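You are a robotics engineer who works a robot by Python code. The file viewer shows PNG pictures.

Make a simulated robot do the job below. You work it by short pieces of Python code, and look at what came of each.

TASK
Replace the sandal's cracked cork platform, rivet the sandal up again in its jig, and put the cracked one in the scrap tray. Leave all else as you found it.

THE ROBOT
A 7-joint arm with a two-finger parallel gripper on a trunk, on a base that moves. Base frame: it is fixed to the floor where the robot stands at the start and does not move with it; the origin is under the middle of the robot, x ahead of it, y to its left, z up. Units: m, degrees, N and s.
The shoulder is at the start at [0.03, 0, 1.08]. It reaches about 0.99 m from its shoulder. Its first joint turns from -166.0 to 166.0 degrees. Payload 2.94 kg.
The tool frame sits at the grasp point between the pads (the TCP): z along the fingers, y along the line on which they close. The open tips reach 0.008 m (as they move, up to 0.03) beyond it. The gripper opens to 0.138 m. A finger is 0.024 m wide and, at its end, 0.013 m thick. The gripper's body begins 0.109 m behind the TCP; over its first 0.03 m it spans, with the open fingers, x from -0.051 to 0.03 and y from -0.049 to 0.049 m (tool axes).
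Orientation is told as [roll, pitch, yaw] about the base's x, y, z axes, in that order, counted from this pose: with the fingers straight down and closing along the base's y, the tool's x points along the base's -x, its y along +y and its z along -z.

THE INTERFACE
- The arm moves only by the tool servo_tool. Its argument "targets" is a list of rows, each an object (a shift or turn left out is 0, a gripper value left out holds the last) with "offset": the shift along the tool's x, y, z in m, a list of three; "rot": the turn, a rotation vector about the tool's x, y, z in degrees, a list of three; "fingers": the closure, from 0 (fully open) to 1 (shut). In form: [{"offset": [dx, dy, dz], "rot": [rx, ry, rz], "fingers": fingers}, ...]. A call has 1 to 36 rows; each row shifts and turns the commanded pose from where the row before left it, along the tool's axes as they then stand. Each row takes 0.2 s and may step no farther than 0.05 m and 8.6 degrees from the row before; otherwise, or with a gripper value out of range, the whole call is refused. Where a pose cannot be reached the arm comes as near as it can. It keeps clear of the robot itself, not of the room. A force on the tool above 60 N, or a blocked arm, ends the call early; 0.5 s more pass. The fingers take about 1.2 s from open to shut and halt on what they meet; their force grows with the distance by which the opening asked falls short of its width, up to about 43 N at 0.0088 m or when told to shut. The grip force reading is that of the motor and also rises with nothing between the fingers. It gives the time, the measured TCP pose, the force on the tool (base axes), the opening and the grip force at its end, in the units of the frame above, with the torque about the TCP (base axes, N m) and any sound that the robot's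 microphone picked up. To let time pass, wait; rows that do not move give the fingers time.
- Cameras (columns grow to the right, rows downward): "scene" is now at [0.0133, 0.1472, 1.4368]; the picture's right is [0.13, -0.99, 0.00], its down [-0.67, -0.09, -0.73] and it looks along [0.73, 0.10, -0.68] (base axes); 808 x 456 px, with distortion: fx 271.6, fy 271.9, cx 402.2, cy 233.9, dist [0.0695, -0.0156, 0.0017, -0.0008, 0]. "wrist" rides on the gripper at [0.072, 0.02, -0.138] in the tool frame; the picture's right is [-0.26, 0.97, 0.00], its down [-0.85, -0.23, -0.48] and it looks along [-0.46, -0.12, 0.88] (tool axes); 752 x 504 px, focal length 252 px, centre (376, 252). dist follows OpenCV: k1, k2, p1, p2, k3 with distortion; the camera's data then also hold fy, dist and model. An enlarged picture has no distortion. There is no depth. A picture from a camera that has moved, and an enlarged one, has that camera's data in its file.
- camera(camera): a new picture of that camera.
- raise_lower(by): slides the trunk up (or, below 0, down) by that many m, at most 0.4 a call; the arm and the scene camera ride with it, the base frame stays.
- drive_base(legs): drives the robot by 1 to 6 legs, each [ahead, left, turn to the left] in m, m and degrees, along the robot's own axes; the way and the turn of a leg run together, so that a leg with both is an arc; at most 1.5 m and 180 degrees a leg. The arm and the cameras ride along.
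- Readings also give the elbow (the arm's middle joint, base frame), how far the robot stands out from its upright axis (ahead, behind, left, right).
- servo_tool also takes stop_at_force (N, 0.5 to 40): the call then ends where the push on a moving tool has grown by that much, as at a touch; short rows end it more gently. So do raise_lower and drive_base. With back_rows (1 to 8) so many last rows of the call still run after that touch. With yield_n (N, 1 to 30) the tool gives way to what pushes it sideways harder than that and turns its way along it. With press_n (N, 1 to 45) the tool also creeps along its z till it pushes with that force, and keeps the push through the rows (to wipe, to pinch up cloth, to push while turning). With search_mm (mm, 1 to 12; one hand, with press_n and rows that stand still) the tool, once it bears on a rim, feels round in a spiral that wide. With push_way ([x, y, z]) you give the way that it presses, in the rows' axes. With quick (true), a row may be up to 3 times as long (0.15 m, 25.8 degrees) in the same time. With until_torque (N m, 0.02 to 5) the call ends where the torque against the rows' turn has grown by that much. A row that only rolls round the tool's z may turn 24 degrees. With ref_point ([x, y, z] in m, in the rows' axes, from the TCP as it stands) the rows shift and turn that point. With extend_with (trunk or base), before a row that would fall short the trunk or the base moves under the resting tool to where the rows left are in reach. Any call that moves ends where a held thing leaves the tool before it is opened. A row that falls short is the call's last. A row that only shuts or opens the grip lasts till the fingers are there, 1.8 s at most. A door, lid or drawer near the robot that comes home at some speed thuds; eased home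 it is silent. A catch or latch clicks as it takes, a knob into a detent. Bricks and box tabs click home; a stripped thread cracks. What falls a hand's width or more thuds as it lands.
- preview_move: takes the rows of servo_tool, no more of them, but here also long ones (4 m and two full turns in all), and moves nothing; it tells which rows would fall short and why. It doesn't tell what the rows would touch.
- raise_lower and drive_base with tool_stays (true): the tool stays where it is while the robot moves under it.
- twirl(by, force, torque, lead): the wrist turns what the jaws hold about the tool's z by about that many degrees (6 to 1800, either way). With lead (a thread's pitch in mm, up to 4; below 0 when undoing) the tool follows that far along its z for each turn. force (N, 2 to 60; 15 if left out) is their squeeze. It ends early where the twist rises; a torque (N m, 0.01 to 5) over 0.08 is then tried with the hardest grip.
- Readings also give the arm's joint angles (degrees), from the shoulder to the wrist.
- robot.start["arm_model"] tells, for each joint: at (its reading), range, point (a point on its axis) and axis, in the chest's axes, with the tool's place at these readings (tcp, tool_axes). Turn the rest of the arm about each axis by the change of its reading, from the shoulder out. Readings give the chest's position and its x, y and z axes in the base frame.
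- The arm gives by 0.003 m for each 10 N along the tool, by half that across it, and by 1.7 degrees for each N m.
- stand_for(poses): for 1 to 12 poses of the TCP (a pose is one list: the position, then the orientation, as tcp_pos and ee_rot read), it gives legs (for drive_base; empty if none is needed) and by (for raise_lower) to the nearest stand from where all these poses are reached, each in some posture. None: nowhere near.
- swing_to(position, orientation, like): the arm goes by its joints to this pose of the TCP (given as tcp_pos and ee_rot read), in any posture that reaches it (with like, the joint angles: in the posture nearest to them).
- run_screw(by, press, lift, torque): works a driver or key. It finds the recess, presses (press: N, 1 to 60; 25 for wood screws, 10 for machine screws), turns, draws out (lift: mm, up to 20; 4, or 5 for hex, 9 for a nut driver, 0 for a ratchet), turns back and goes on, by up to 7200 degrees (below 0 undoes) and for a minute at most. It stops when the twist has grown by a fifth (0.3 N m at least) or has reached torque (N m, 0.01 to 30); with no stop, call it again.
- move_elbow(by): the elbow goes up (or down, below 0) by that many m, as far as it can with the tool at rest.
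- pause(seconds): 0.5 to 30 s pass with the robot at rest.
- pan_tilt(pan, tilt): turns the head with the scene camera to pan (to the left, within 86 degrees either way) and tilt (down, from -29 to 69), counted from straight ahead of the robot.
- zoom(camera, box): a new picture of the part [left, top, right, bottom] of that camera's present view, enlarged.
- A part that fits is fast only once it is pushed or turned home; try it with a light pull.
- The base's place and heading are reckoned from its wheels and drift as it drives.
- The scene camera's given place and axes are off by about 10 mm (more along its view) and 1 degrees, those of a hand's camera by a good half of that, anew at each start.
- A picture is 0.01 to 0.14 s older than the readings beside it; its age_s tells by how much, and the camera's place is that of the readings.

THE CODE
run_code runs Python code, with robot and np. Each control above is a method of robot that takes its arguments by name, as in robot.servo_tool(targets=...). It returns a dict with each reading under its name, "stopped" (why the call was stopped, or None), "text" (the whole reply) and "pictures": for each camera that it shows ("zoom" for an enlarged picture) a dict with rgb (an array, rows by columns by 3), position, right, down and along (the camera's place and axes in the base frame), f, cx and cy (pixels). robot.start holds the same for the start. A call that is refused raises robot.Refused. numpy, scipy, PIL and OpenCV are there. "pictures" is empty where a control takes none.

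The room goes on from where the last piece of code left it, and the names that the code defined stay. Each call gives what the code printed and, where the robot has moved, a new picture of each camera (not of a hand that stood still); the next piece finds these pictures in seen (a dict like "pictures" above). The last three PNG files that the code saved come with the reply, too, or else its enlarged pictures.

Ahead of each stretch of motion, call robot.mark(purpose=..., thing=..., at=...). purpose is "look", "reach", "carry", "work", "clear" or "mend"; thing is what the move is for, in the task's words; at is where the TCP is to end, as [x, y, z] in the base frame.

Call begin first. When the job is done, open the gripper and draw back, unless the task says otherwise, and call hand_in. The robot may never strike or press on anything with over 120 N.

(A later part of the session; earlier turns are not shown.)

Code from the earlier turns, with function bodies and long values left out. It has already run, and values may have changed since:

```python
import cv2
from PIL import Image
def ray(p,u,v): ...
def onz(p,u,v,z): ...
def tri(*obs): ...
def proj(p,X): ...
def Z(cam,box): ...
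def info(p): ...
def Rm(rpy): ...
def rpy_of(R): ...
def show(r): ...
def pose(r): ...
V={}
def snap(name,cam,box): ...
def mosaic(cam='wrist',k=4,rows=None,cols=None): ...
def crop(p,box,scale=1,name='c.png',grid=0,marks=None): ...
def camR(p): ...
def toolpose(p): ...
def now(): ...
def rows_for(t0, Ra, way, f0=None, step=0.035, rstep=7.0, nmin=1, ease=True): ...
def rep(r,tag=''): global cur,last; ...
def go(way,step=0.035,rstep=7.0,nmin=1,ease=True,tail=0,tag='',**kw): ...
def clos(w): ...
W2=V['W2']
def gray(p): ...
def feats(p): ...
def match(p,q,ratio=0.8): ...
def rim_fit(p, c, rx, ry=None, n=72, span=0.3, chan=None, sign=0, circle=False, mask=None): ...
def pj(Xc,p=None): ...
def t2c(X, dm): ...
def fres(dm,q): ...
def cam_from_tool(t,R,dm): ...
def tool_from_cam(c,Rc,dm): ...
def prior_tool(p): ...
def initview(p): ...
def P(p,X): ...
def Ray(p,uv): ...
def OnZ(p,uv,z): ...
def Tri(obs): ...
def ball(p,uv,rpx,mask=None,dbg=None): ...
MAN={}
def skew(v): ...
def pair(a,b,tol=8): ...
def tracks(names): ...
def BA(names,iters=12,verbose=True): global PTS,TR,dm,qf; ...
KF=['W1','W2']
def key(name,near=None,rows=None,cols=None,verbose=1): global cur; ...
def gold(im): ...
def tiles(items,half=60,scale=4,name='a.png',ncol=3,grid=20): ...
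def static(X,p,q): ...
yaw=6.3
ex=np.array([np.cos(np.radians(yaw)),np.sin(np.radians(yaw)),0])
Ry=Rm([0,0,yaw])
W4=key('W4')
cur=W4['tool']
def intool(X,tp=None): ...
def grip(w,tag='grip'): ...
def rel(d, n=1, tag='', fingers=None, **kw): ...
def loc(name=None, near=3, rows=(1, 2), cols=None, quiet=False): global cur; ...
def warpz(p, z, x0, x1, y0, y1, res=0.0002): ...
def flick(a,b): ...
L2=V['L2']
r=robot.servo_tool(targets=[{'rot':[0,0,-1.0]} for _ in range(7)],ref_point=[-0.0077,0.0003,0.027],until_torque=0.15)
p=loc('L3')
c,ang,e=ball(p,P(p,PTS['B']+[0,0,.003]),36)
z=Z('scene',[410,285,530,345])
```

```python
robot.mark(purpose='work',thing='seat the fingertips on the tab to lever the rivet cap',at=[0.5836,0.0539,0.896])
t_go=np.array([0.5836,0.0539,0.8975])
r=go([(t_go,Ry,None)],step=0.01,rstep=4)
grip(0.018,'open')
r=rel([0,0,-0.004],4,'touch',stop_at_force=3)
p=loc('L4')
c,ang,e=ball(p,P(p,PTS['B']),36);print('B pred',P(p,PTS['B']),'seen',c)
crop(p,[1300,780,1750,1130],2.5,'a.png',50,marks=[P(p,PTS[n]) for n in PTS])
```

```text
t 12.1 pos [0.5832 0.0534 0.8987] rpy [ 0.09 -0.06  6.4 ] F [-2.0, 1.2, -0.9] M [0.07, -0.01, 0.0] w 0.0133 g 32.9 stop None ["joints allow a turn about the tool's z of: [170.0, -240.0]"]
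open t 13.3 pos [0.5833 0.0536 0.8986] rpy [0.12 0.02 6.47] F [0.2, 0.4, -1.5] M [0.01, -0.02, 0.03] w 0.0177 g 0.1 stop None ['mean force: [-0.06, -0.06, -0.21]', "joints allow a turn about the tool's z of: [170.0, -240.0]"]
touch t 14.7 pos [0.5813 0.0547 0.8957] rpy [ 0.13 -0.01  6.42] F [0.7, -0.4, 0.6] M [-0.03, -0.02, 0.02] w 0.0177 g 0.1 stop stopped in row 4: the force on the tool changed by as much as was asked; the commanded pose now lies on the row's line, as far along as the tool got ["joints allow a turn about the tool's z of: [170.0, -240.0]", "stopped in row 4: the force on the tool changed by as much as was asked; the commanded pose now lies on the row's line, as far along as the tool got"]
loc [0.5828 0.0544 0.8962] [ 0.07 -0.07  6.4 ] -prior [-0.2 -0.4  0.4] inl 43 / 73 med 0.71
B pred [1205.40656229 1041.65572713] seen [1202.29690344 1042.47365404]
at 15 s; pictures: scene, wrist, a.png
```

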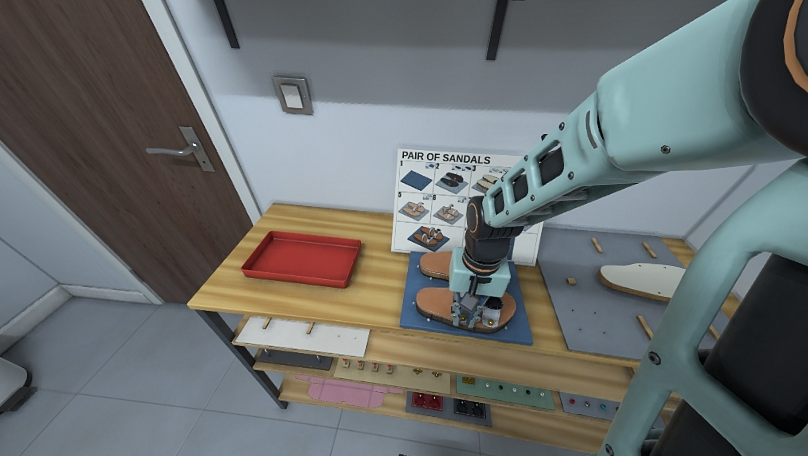

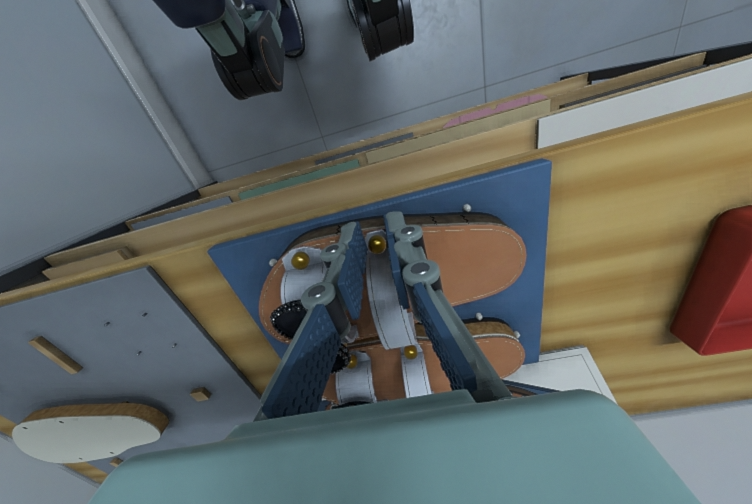

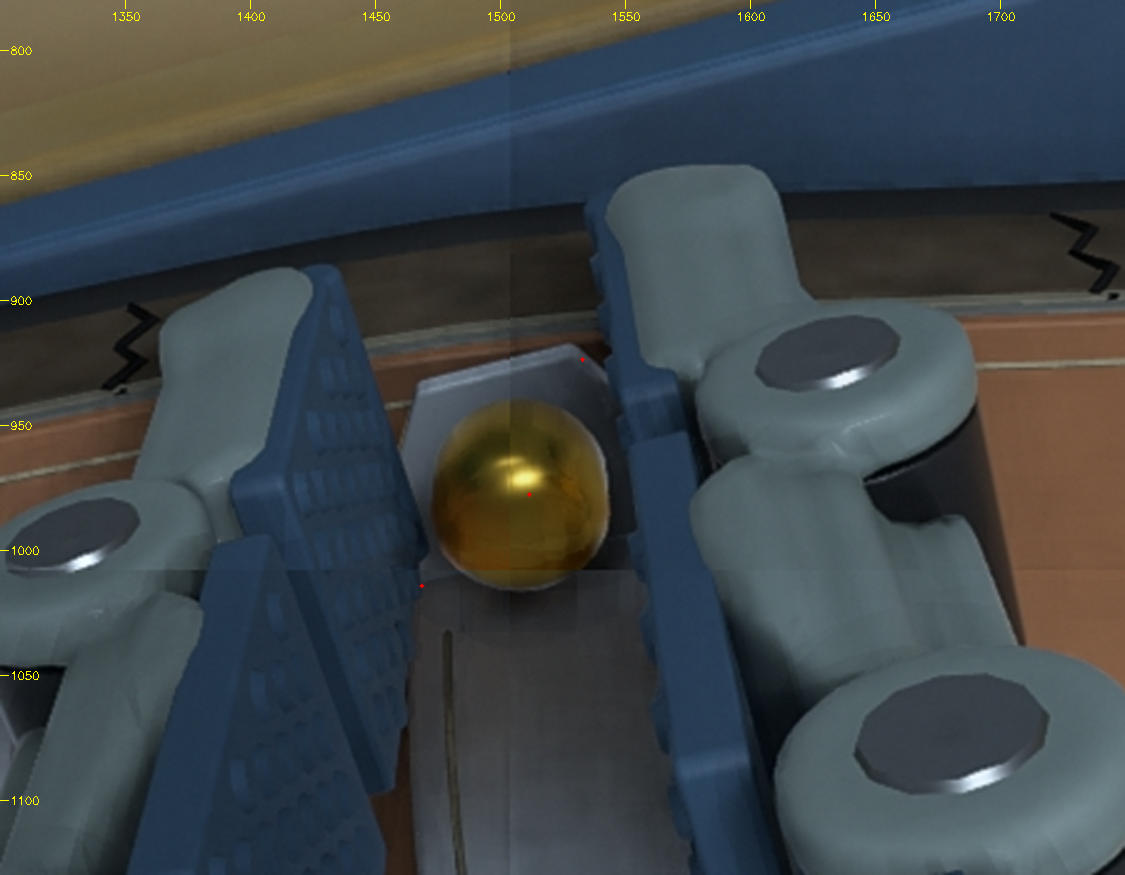

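```python
c,ang,e=ball(p,(1508,978),36);Xa=OnZ(p,c,0.8702);it=intool(Xa);print(Xa,it*1000)
r=robot.servo_tool(targets=[{'offset':[0,float(it[1]),0],'fingers':clos(0.007)}]+[{'fingers':clos(0.007)}]);rep(r,'grip')
robot.mark(purpose='work',thing='lever the near rivet cap off its post',at=[0.583,0.058,0.898])
r=robot.servo_tool(targets=[{'rot':[1.5,0,0]} for _ in range(3)],ref_point=[-0.008,0.009,0.027],press_n=6);rep(r,'pry')
z=Z('wrist',[330,200,420,275]);Image.fromarray(z['rgb']).save('a.png')
z=Z('scene',[410,285,530,345]);Image.fromarray(z['rgb']).save('b.png')
```

```text
[0.5909641  0.05446055 0.8702    ] [-8.13443479 -0.86311165 25.99645339]
grip t 15.4 pos [0.5815 0.0532 0.8959] rpy [ 0.16 -0.32  6.37] F [1.8, 0.8, -0.1] M [0.03, -0.07, 0.03] w 0.0131 g 22.8 stop None ["joints allow a turn about the tool's z of: [170.0, -240.0]"]
pry t 16.3 pos [0.5817 0.0563 0.8954] rpy [-4.04 -0.38  6.68] F [1.7, 0.3, 5.5] M [0.18, -0.02, -0.01] w 0.0131 g 23.0 stop None ["joints allow a turn about the tool's z of: [160.0, -250.0]"]
at 16 s; pictures: scene, wrist, a.png, b.png
```

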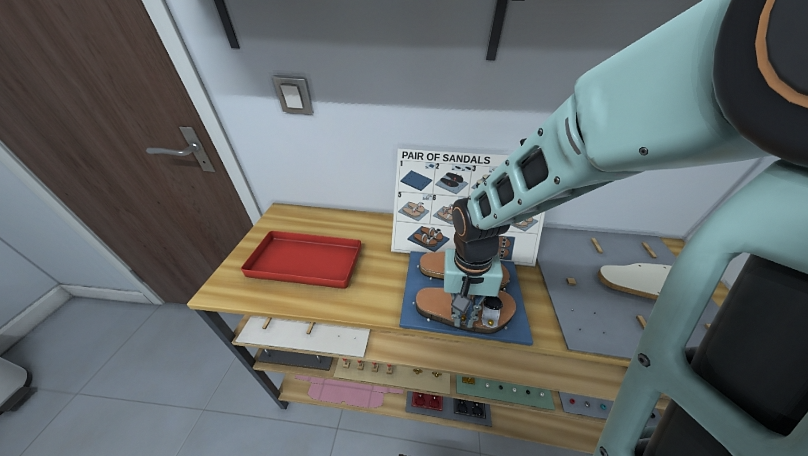

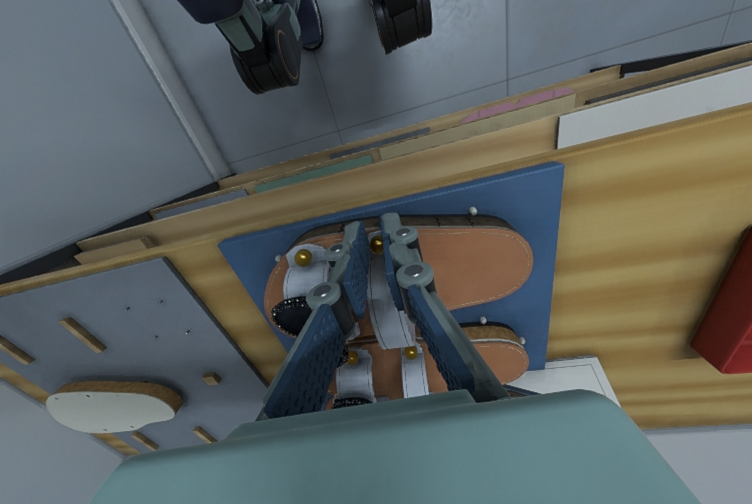

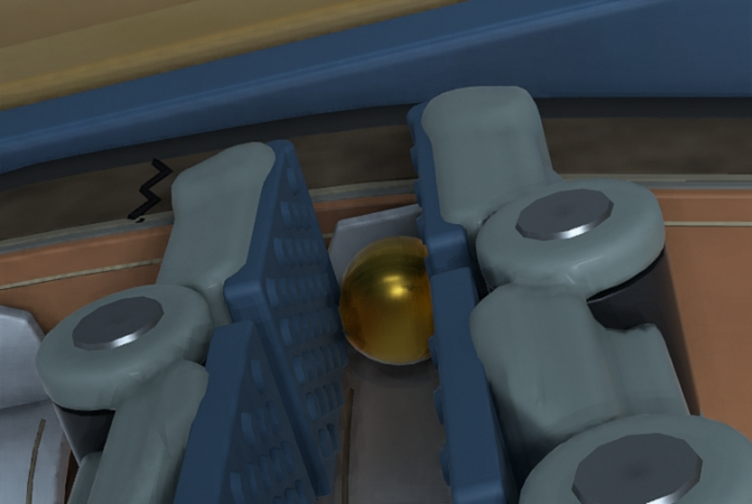

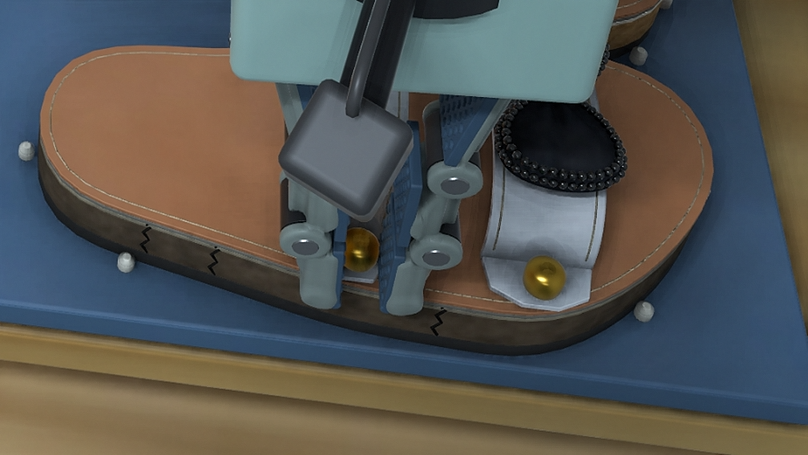

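```python
r=robot.servo_tool(targets=[{'rot':[1.5,0,0]} for _ in range(3)],ref_point=[-0.008,0.009,0.027],press_n=6);rep(r,'pry')
z=Z('wrist',[330,200,420,275]);Image.fromarray(z['rgb']).save('a.png')
z=Z('scene',[435,300,502,338]);Image.fromarray(z['rgb']).save('b.png')
```

```text
pry t 17.3 pos [0.5796 0.058  0.897 ] rpy [-8.66 -0.42  6.28] F [1.6, 0.9, 5.6] M [0.23, -0.05, 0.03] w 0.0134 g 23.4 stop None ["joints allow a turn about the tool's z of: [150.0, -250.0]"]
at 17 s; pictures: scene, wrist, a.png, b.png
```

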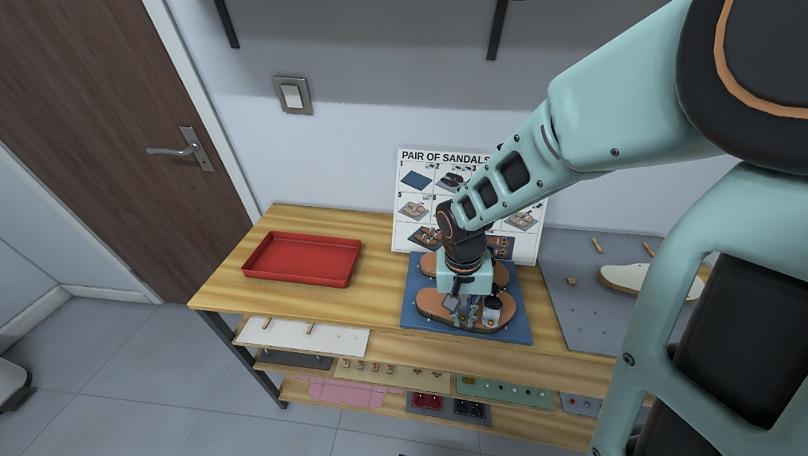

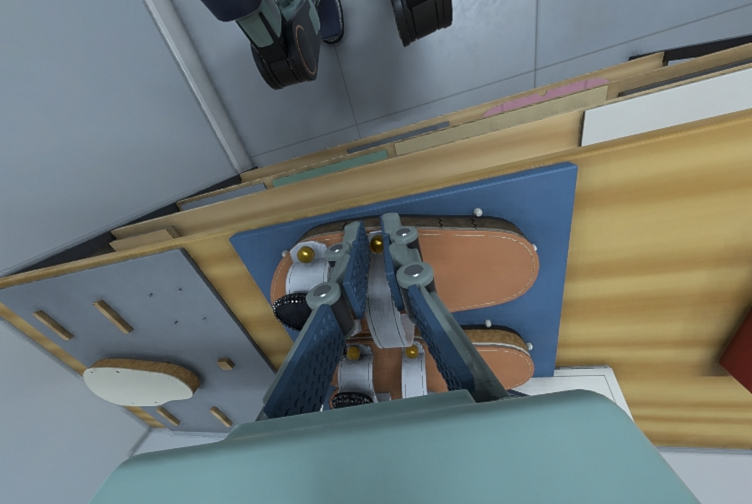

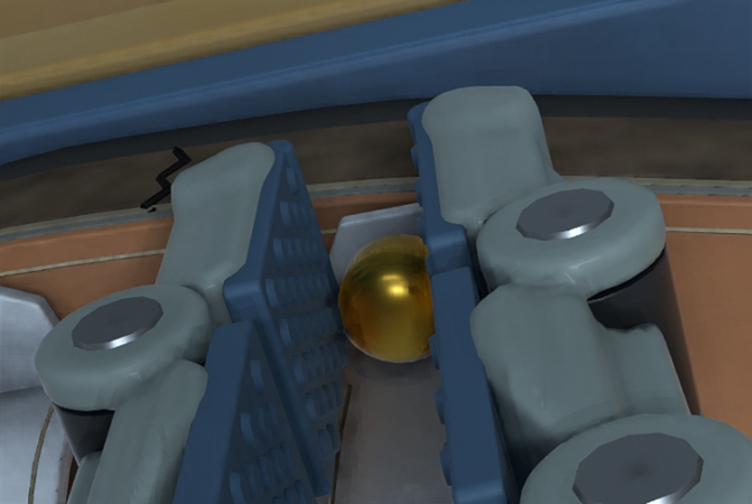

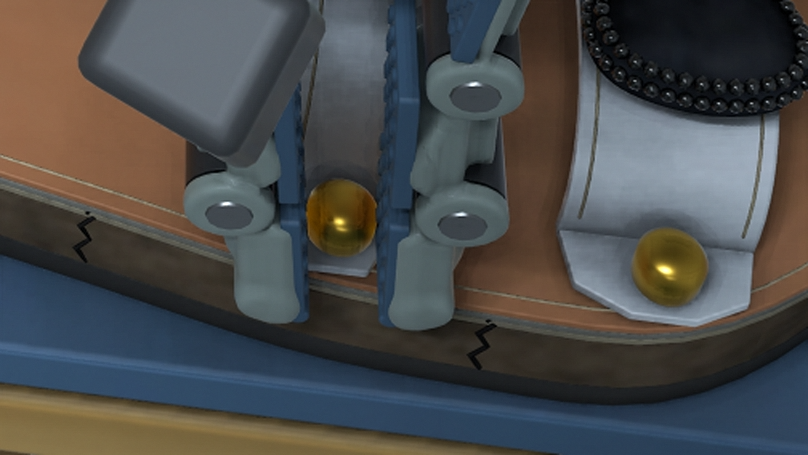

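```python
p=loc('L5')
c,ang,e=ball(p,P(p,PTS['B']),36);XB=OnZ(p,c,0.8701);print('B',XB, (XB-PTS['B'])*1000)
dbg=[]
c,ang,e=ball(p,(1510,976),36,mask=lambda a:75<a<285,dbg=dbg);print(c,ang,OnZ(p,c,0.8702),intool(OnZ(p,c,0.8702))*1000)
sh=XB-PTS['B']
crop(p,[1380,860,1640,1080],4,'a.png',20,marks=[P(p,PTS[n]+sh) for n in PTS]+[(*c,(0,255,0))])
z=Z('scene',[455,308,485,328]);Image.fromarray(z['rgb']).save('b.png')
```

```text
loc [0.5811 0.0575 0.8962] [-8.67 -0.45  6.32] -prior [ 0.5 -0.3 -0.7] inl 47 / 79 med 0.79
B [ 0.59532844 -0.00556798  0.8701    ] [-0.50870883 -0.53159706 -0.01273272]
[1513.93102851  977.2525837 ] 0.036705402574605084 [0.59029543 0.05457937 0.8702    ] [-8.56434627e+00  1.55720636e-02  2.63448286e+01]
at 17 s; pictures: a.png, b.png
```

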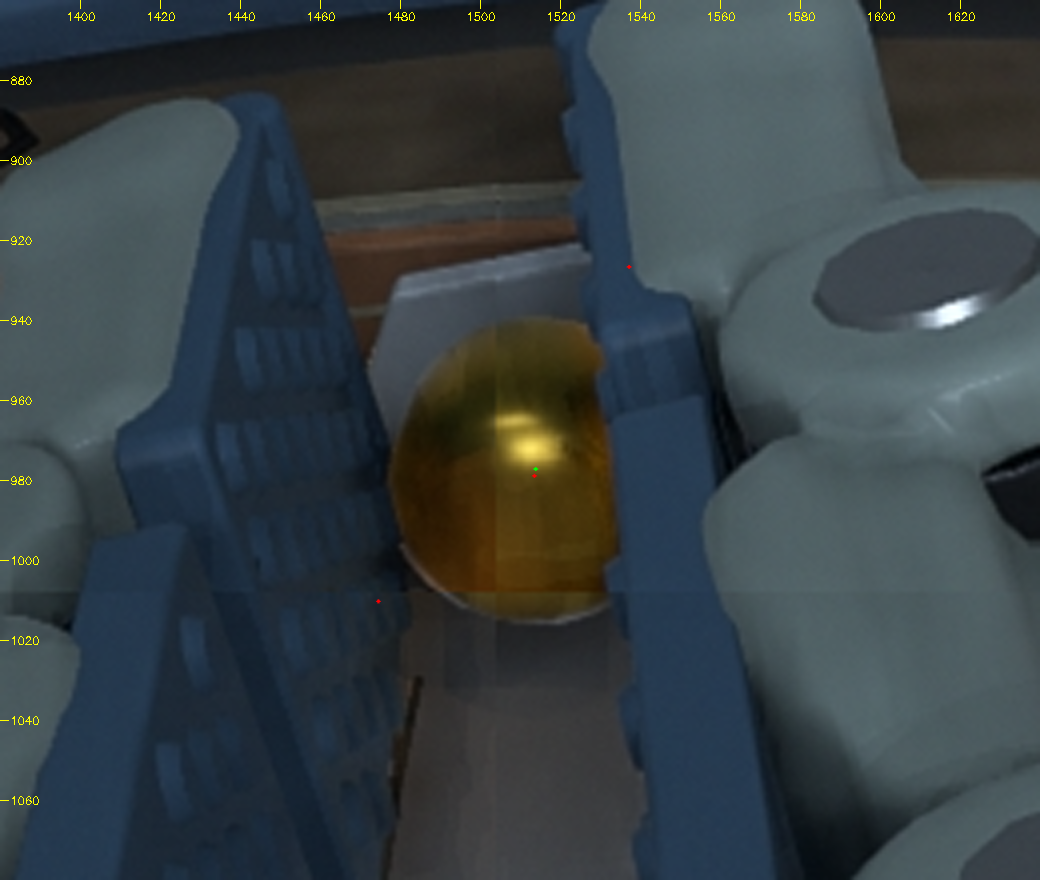

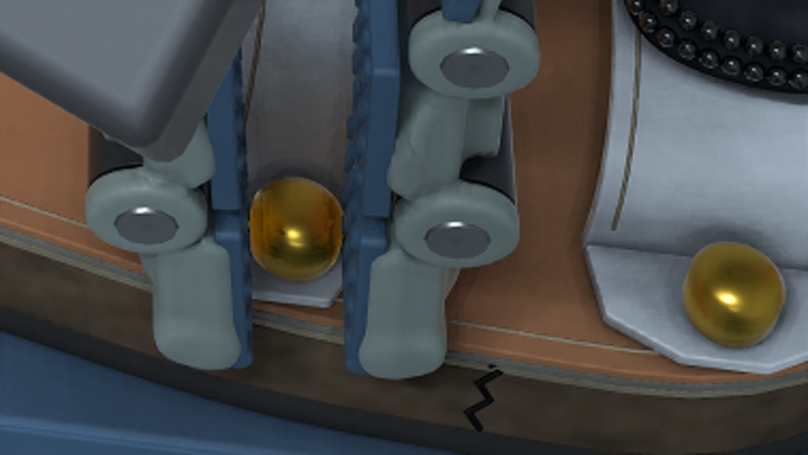

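```python
r=robot.servo_tool(targets=[{'rot':[1.5,0,0],'fingers':clos(0.005)} for _ in range(3)],ref_point=[-0.008,0.014,0.027],press_n=6);rep(r,'pry')
p=loc('L6')
c,ang,e=ball(p,P(p,PTS['B']),36);XB=OnZ(p,c,0.8701);print('B',XB, (XB-PTS['B'])*1000)
c,ang,e=ball(p,(1510,976),36,mask=lambda a:75<a<285);print(c,ang,OnZ(p,c,0.8702),intool(OnZ(p,c,0.8702))*1000)
sh=XB-PTS['B']
crop(p,[1380,860,1640,1080],4,'a.png',20,marks=[P(p,PTS[n]+sh) for n in PTS]+[(*c,(0,255,0))])
z=Z('scene',[445,303,495,333]);Image.fromarray(z['rgb']).save('b.png')
```

```text
pry t 18.3 pos [0.5802 0.0611 0.8959] rpy [-13.59  -0.53   6.34] F [0.2, 1.4, 7.0] M [0.06, -0.06, -0.02] w 0.0134 g 42.1 stop None ["joints allow a turn about the tool's z of: [140.0, -250.0]", 'heard: pop']
loc [0.5808 0.06   0.8965] [-13.78  -0.41   6.42] -prior [-0.3 -0.7  0.7] inl 34 / 74 med 1.14
B [ 0.59531973 -0.00566164  0.8701    ] [-0.5174101  -0.62526149 -0.01273272]
[1514.38147045  976.92261686] 0.03687197527447218 [0.59060328 0.0545531  0.8702    ] [-8.94200770e+00  5.87374546e-03  2.71896933e+01]
at 18 s; pictures: scene, wrist, a.png, b.png
```

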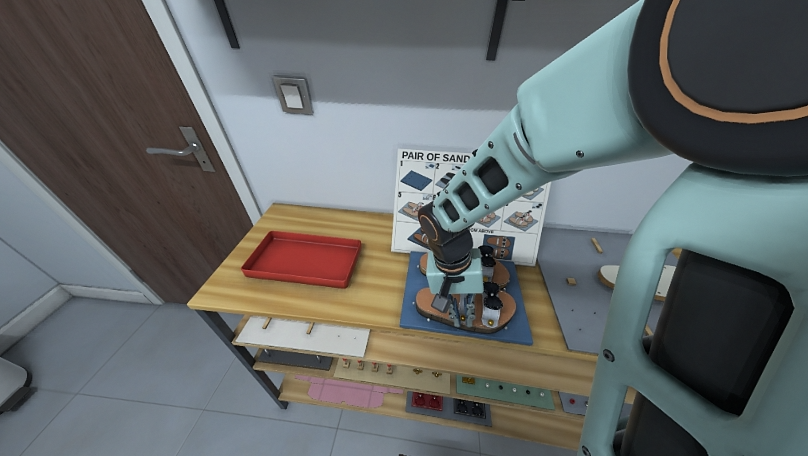

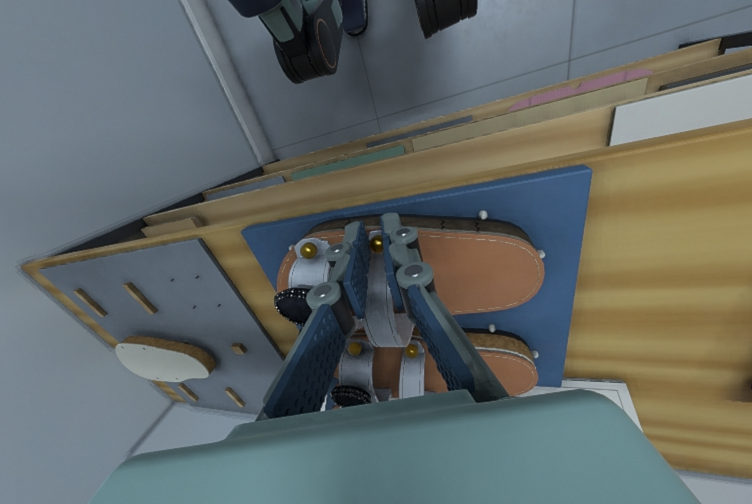

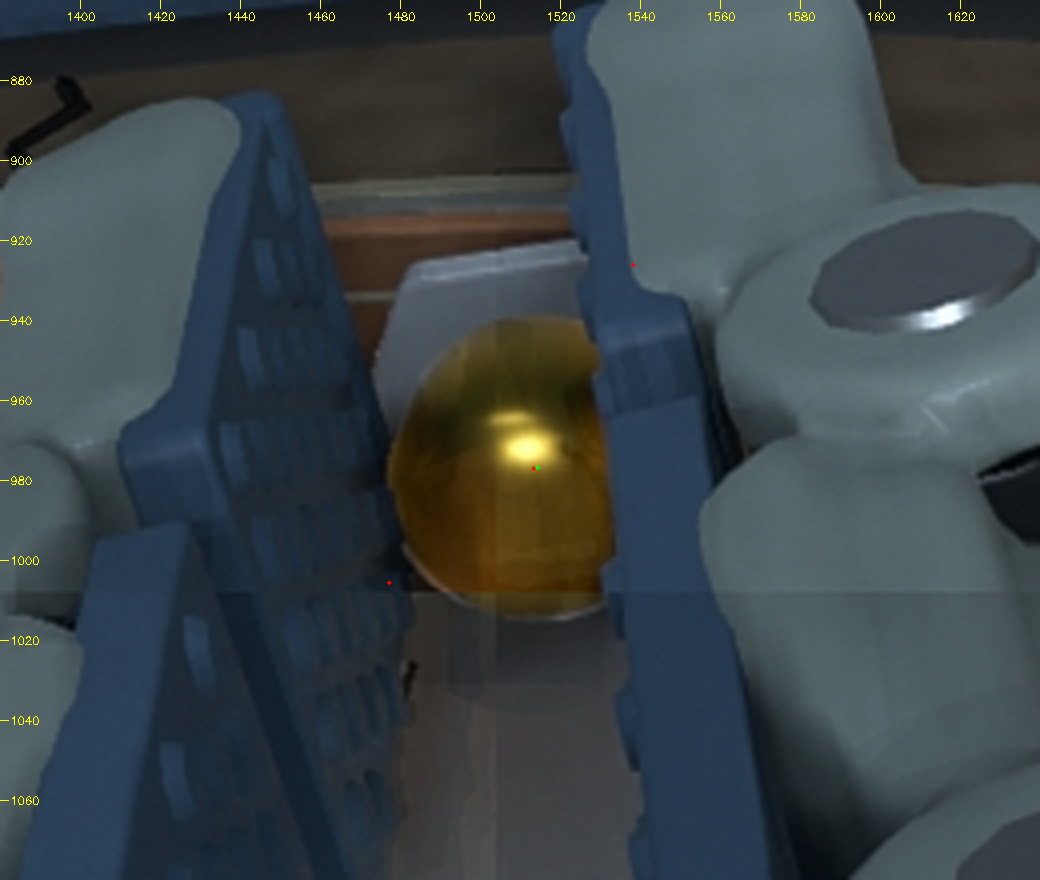

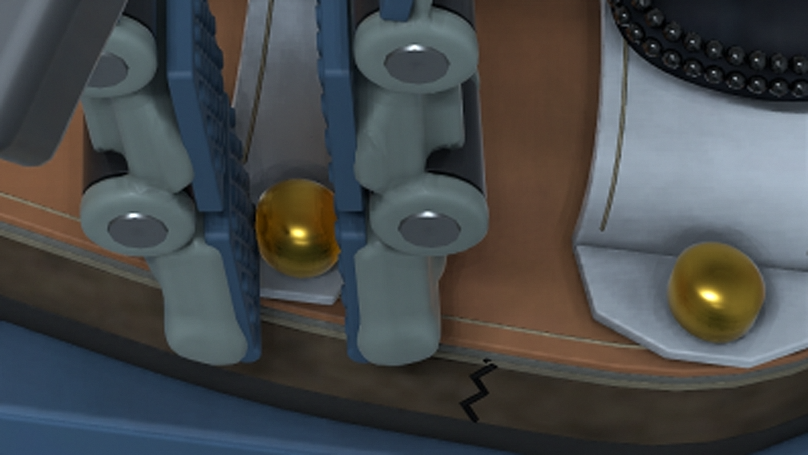

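```python
def about(pt_tool,R_new,dp,tp=None):
    t,R=tp or cur;X=t+R@np.array(pt_tool)+np.array(dp);return X-R_new@np.array(pt_tool)
cp=[-0.0088,0,0.027]
robot.mark(purpose='carry',thing='near rivet cap of the instep strap, to a pin on the mat',at=[0.582,0.054,0.912])
Rh=Rm([-5,0,yaw])
r=go([(about(cp,Rh,[0,0,0.003]),Rh,None),(about(cp,Ry,[0,0,0.007]),Ry,None),(about(cp,Ry,[0,0,0.016]),Ry,None)],step=0.005,rstep=4,ease=False)
p=loc('L7')
c,ang,e=ball(p,P(p,PTS['B']),36);XB=OnZ(p,c,0.8701);print('B',XB, (XB-PTS['B'])*1000)
crop(p,[1380,820,1640,1080],3.5,'a.png',20,marks=[P(p,PTS[n]+sh) for n in PTS])
z=Z('scene',[440,298,500,332]);Image.fromarray(z['rgb']).save('b.png')
```

```text
t 20.4 pos [0.5822 0.0518 0.9113] rpy [0.12 0.21 6.34] F [0.4, 0.7, -0.6] M [0.03, 0.03, 0.0] w 0.0134 g 42.8 stop None ["joints allow a turn about the tool's z of: [170.0, -190.0]"]
loc [0.5826 0.052  0.9106] [0.17 0.24 6.22] -prior [-0.8  0.1  0.1] inl 50 / 74 med 0.61
B [ 0.59530607 -0.00561246  0.8701    ] [-0.53107718 -0.57607612 -0.01273272]
at 20 s; pictures: scene, wrist, a.png, b.png
```

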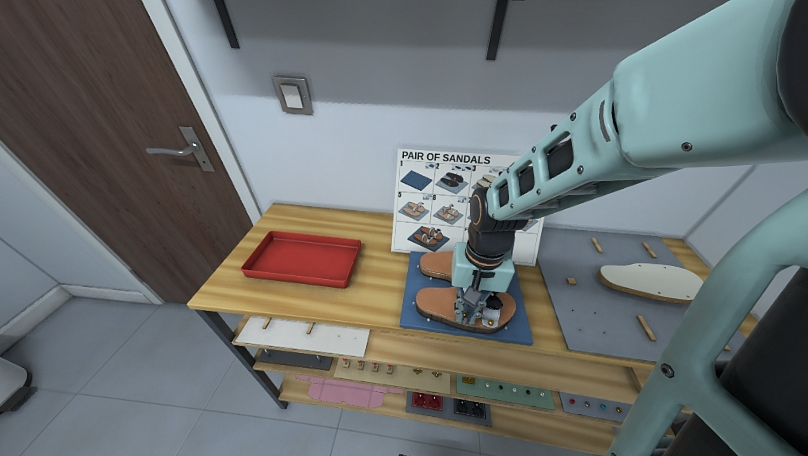

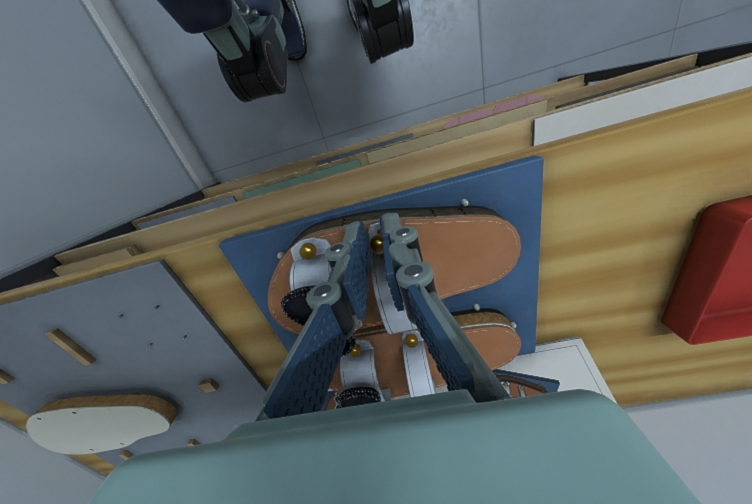

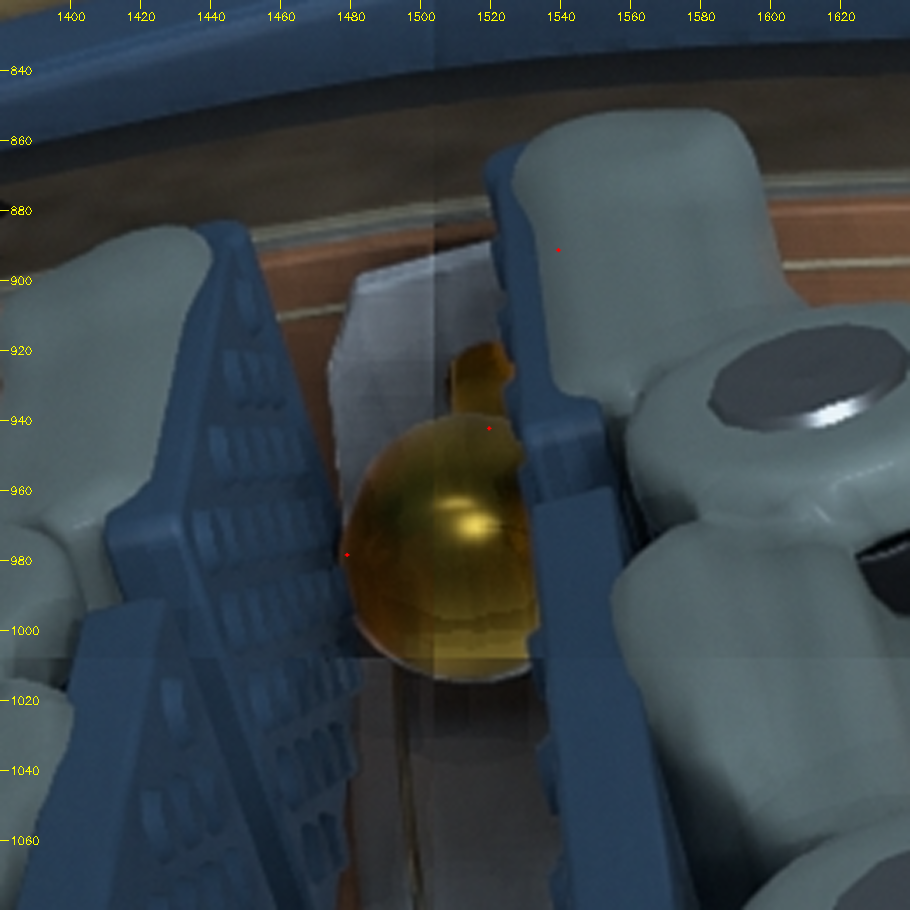

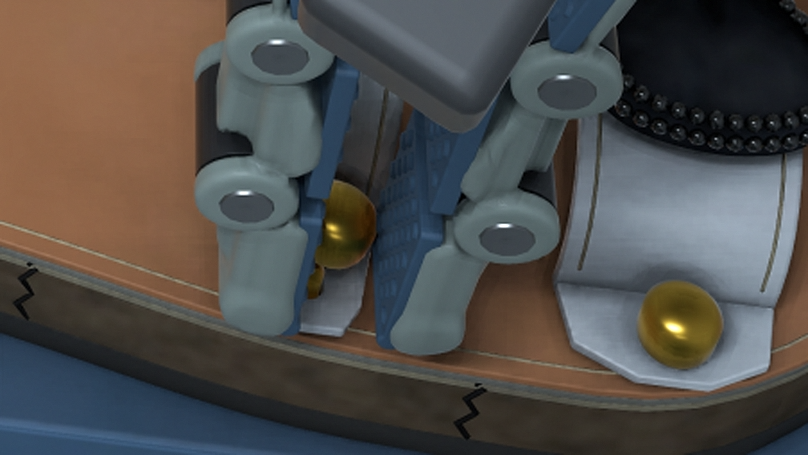

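```python
g=[OnZ(W2,uv,0.83) for uv in [(763,1082),(638,1113),(846,1192),(729,1220)]];print(np.round(g,4))
tiles([(V[a],P(V[a],x),None) for x in g for a in ('W1','W2','W3','W4')],24,7,'a.png',4,10)
```

```text
[[ 0.6578 -0.21    0.83  ]
 [ 0.6634 -0.2593  0.83  ]
 [ 0.7068 -0.2042  0.83  ]
 [ 0.7129 -0.2531  0.83  ]]
at 20 s; pictures: a.png
```

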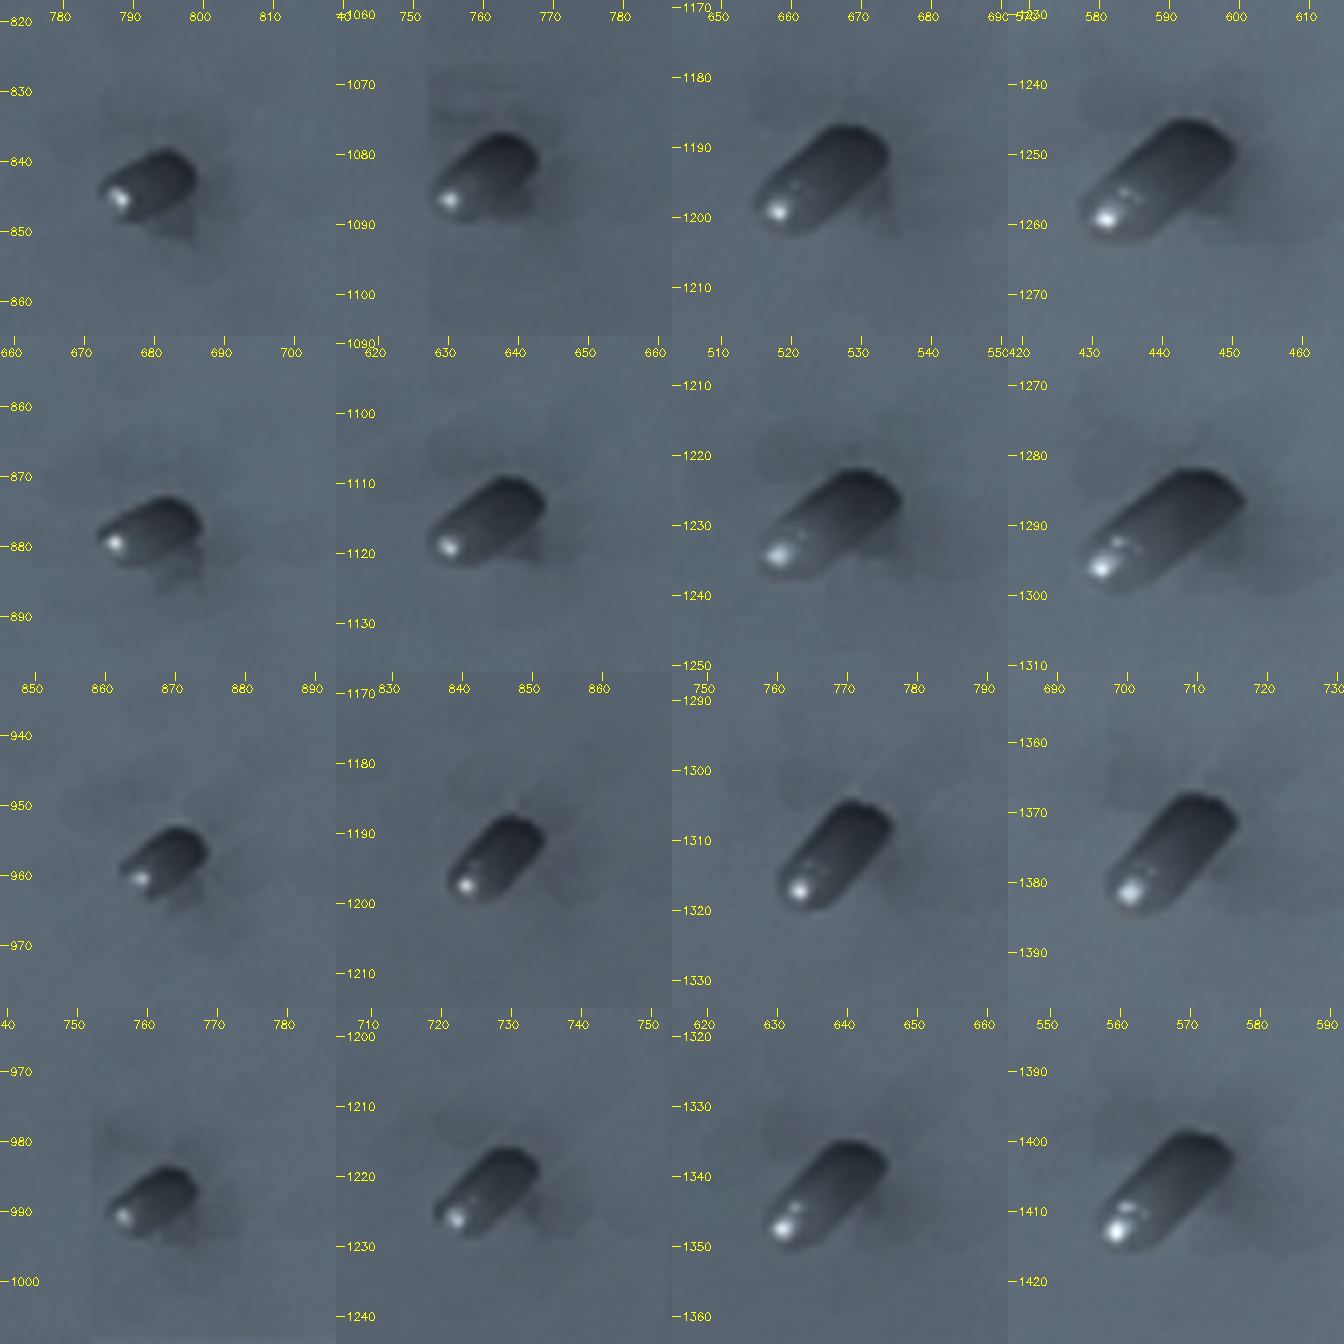

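```python
for n,o in {'P1':[(794.7,842.7),(762.8,1081.5),(668,1191),(592.7,1250)],'P2':[(682,877.3),(638.5,1113.5),(529.5,1226.5),(444.7,1286.7)],'P3':[(870,957),(847,1192),(771,1308.7),(709.7,1371.7)],'P4':[(763,987.5),(729,1220),(640,1344.2),(570,1403)]}.items():
    MAN[n]=dict(zip(('W1','W2','W3','W4'),o));print(n,Tri([(V[a],u) for a,u in MAN[n].items()]))
tgt=np.array([0.658,-0.2105,0.882])-0.0086*ex
robot.mark(purpose='carry',thing='near rivet cap of the instep strap, to a pin on the mat',at=tgt.tolist())
r=go([([0.580,0.048,0.945],Ry,None),([0.585,0.02,0.955],Ry,None),([0.625,-0.12,0.95],Ry,None),(tgt+[0,0.005,0.03],Ry,None),(tgt,Ry,None)],step=0.035)
W5=key('W5',verbose=True)
crop(W5,[1100,700,1900,1400],1.4,'a.png',50,marks=[P(W5,PTS[n]) for n in PTS])
```

```text
P1 (array([ 0.65884061, -0.21249452,  0.82742138]), array([0.0955898 , 0.37640335, 0.36529569, 0.31063587]))
P2 (array([ 0.66509014, -0.26241882,  0.82733438]), array([0.16700417, 0.1819945 , 0.20115427, 0.22195576]))
P3 (array([ 0.70862648, -0.20650906,  0.82718743]), array([0.39562706, 0.49043206, 0.17147955, 0.18710769]))
P4 (array([ 0.71415959, -0.25464985,  0.82879812]), array([0.38116128, 0.93329065, 3.2718239 , 2.40682189]))
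 t 23.1 pos [ 0.6481 -0.2085  0.879 ] rpy [0.23 0.26 6.32] F [-1.0, -0.7, 0.7] M [0.0, -0.02, 0.0] w 0.0134 g 43.1 stop None ["joints allow a turn about the tool's z of: [250.0, -200.0]"]
W1 tool [0.6487 0.0609 1.0506] [-0.   0.   6.2] -prior mm [0.25 0.11 0.15] inl 160 / 207 med 0.28
W2 tool [0.5855 0.0554 0.9764] [-0.05 -0.1   6.69] -prior mm [ 0.35  0.18 -0.89] inl 316 / 425 med 0.29
W3 tool [0.5827 0.0529 0.9238] [-0.11  0.16  6.24] -prior mm [-0.01 -0.35  0.21] inl 358 / 435 med 0.23
W4 tool [0.5836 0.0539 0.8976] [-0.1   0.14  6.26] -prior mm [-0.58  0.17  0.31] inl 315 / 338 med 0.18
W5 tool [ 0.649  -0.2087  0.8785] [0.17 0.2  6.16] -prior mm [-0.01 -0.11  0.22] inl 73 / 79 med 0.19
dm [ 3.08  2.65 -1.49] [ 0.383 -0.601  0.074] sd [0.47 0.19 0.6  0.92 3.38 0.74]
at 23 s; pictures: scene, wrist, a.png
```

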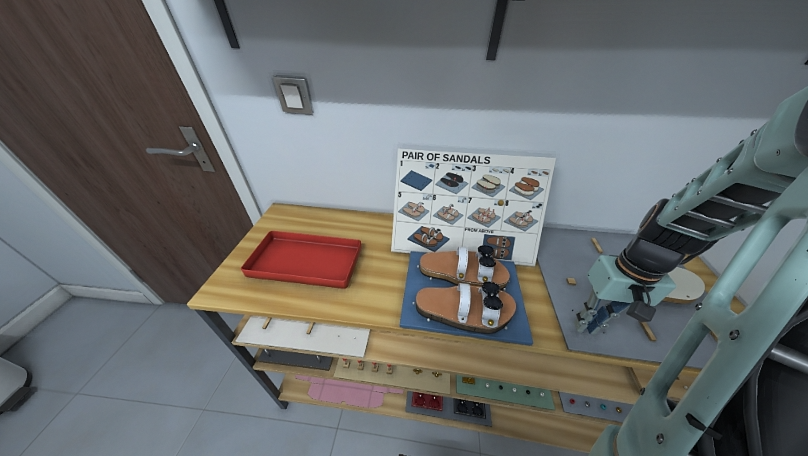

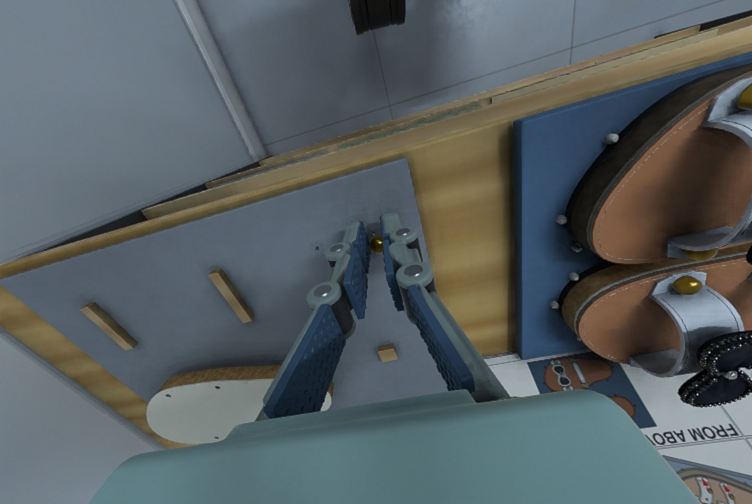

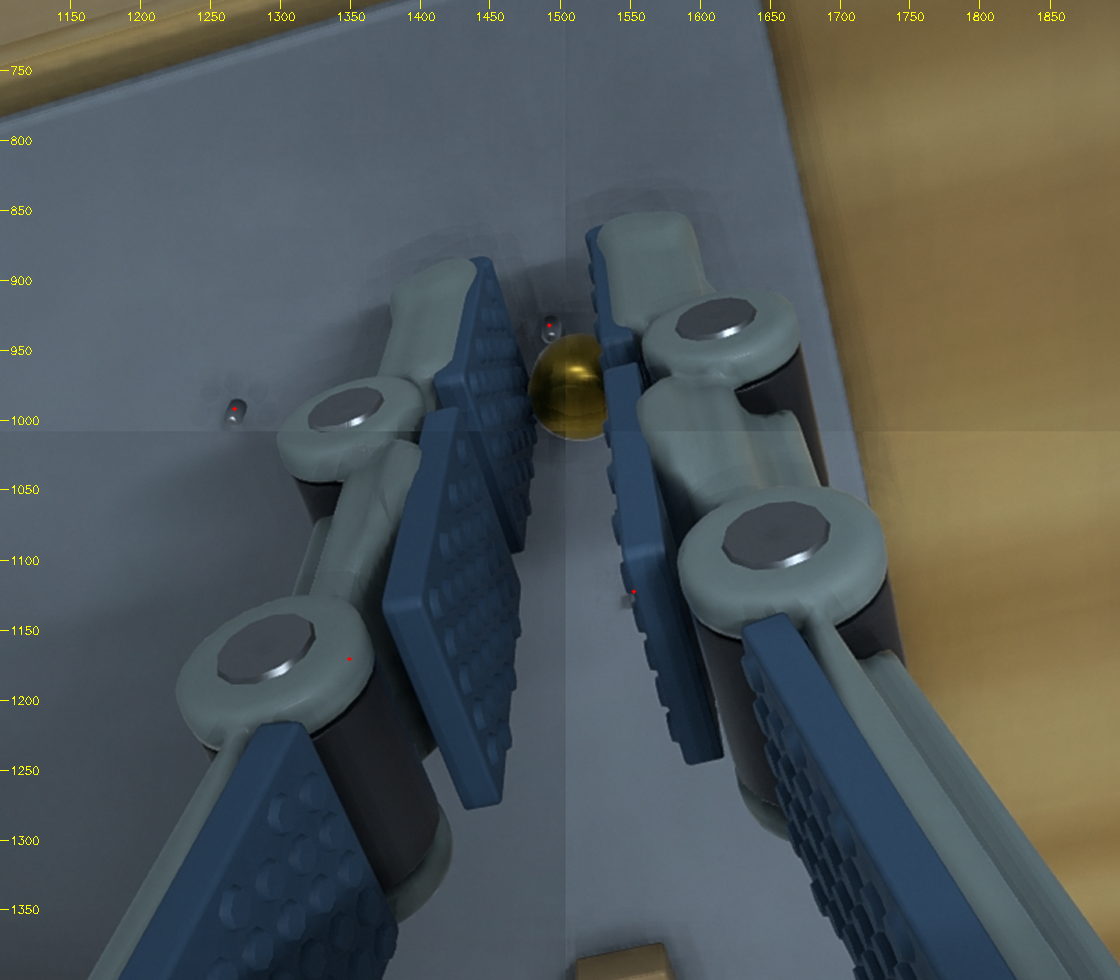

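```python
z=Z('scene',[455,150,560,235]);Image.fromarray(z['rgb']).save('b.png')
z=Z('scene',[410,272,530,340]);Image.fromarray(z['rgb']).save('c.png')
tiles([(W5,P(W5,PTS[n]),[P(W5,PTS[n])]) for n in ('P1','P2')]+[(W5,(1514,976),None)],45,5,'a.png',3,10)
```

```text
at 23 s; pictures: b.png, c.png, a.png
```

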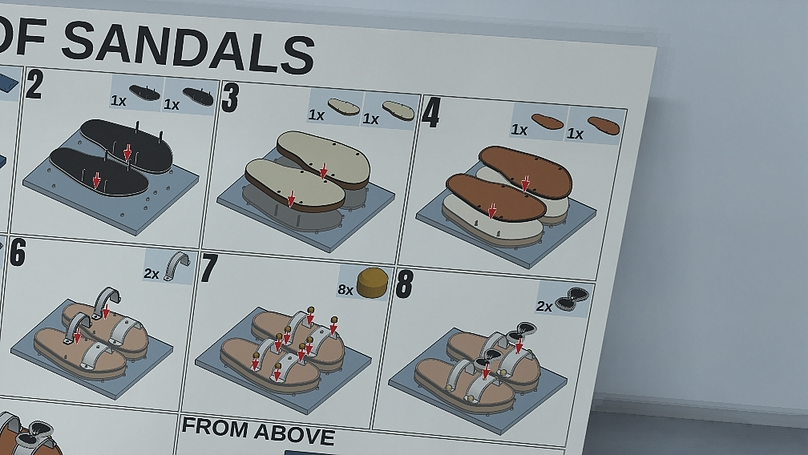

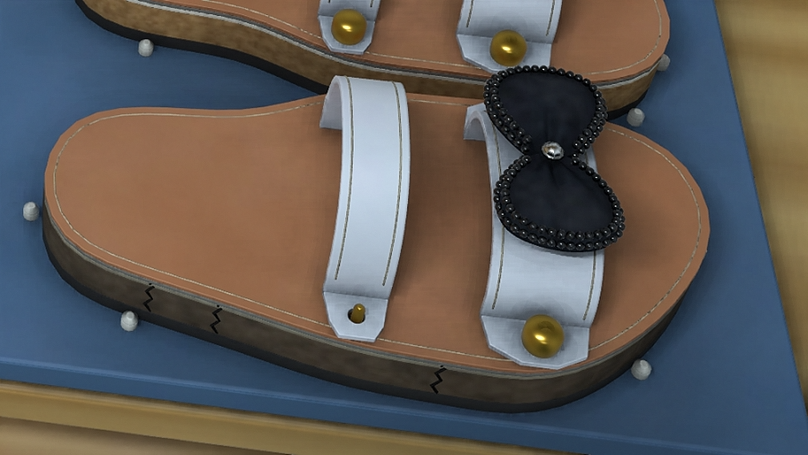

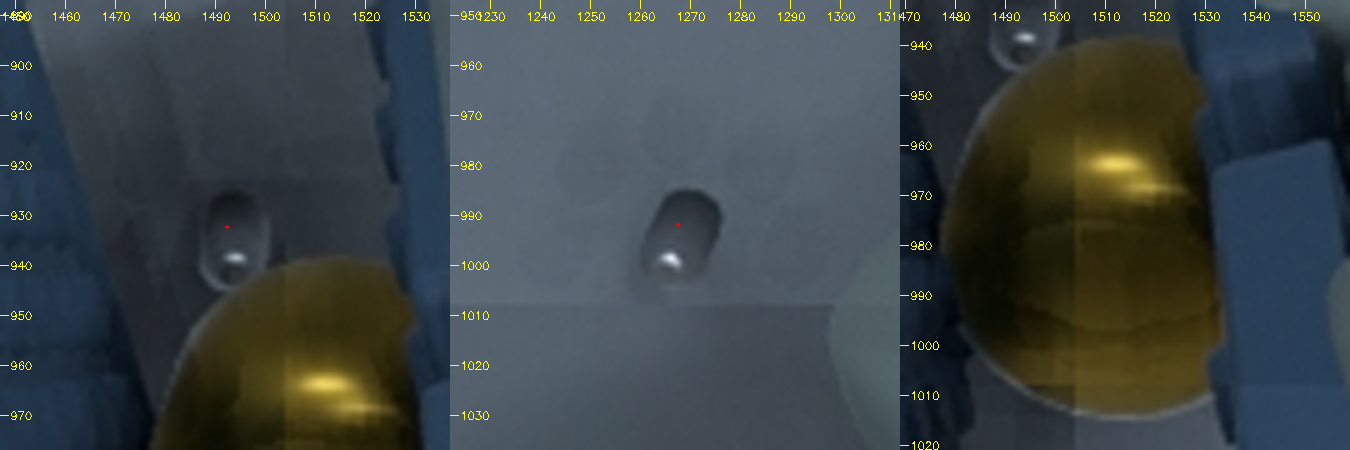

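```python
MAN['P1']['W5']=(1494,931.3);MAN['P2']['W5']=(1269.7,990.8);MAN['P4']={'W1':(763,987.5),'W2':(729,1220),'W3':(640,1344.2),'W4':(570,1403)}
BA(KF,verbose=1);cur=W5['tool']
for n in('P1','P2','P3','P4'): print(n,np.round(PTS[n],4),[round(float(np.linalg.norm(P(V[a],PTS[n])-u)),1) for a,u in MAN[n].items()])
def held_ball(p,z=0.0266,uv=(1514,976),mask=lambda a:75<a<285):
    c,ang,e=ball(p,uv,36,mask=mask);t,R=p['tool'];o=(p['c']-t)@R;d=Ray(p,c)@R;return o+d*(z-o[2])/d[2]
hb=held_ball(W5);print(hb*1000)
zm=PTS['P1'][2]
def tool_for(pt_tool,X,R): return np.array(X)-R@np.array(pt_tool)
cb=[hb[0],0,0.0304]
Rn=cur[1]
r=go([(tool_for(cb,[*PTS['P1'][:2],zm+0.0085],Rn),Rn,None)],step=0.007,nmin=2)
p=loc();print('cap bottom - pin',(cur[0]+cur[1]@cb-PTS['P1'])*1000)
```

```text
W5 tool [ 0.6491 -0.2087  0.8785] [0.18 0.22 6.17] -prior mm [ 0.08 -0.12  0.21] inl 74 / 81 med 0.2
dm [ 3.02  2.67 -1.54] [ 0.388 -0.573  0.078] sd [0.47 0.19 0.6  0.92 3.37 0.74]
P1 [ 0.6586 -0.2119  0.8278] [0.2, 0.4, 0.3, 0.2, 0.1]
P2 [ 0.6648 -0.2615  0.8278] [0.4, 0.0, 0.2, 0.0, 0.1]
P3 [ 0.7085 -0.2062  0.8273] [0.3, 0.5, 0.1, 0.1]
P4 [ 0.7145 -0.2556  0.8275] [0.0, 0.2, 5.1, 0.2]
[-8.53842599  0.16474798 26.6       ]
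 t 24.0 pos [ 0.6503 -0.2137  0.8695] rpy [0.24 0.18 6.16] F [-1.0, 0.1, -0.3] M [0.0, -0.02, 0.02] w 0.0134 g 42.7 stop None ["joints allow a turn about the tool's z of: [250.0, -200.0]"]
loc [ 0.6493 -0.2148  0.8692] [0.25 0.21 6.25] -prior [-1.4 -0.8 -0.2] inl 4 / 9 med 1.48
cap bottom - pin [-1.00268978 -1.82988239 11.04710132]
at 24 s; pictures: scene, wrist, 231_zoom.png, 232_zoom.png, 233_zoom.png
```

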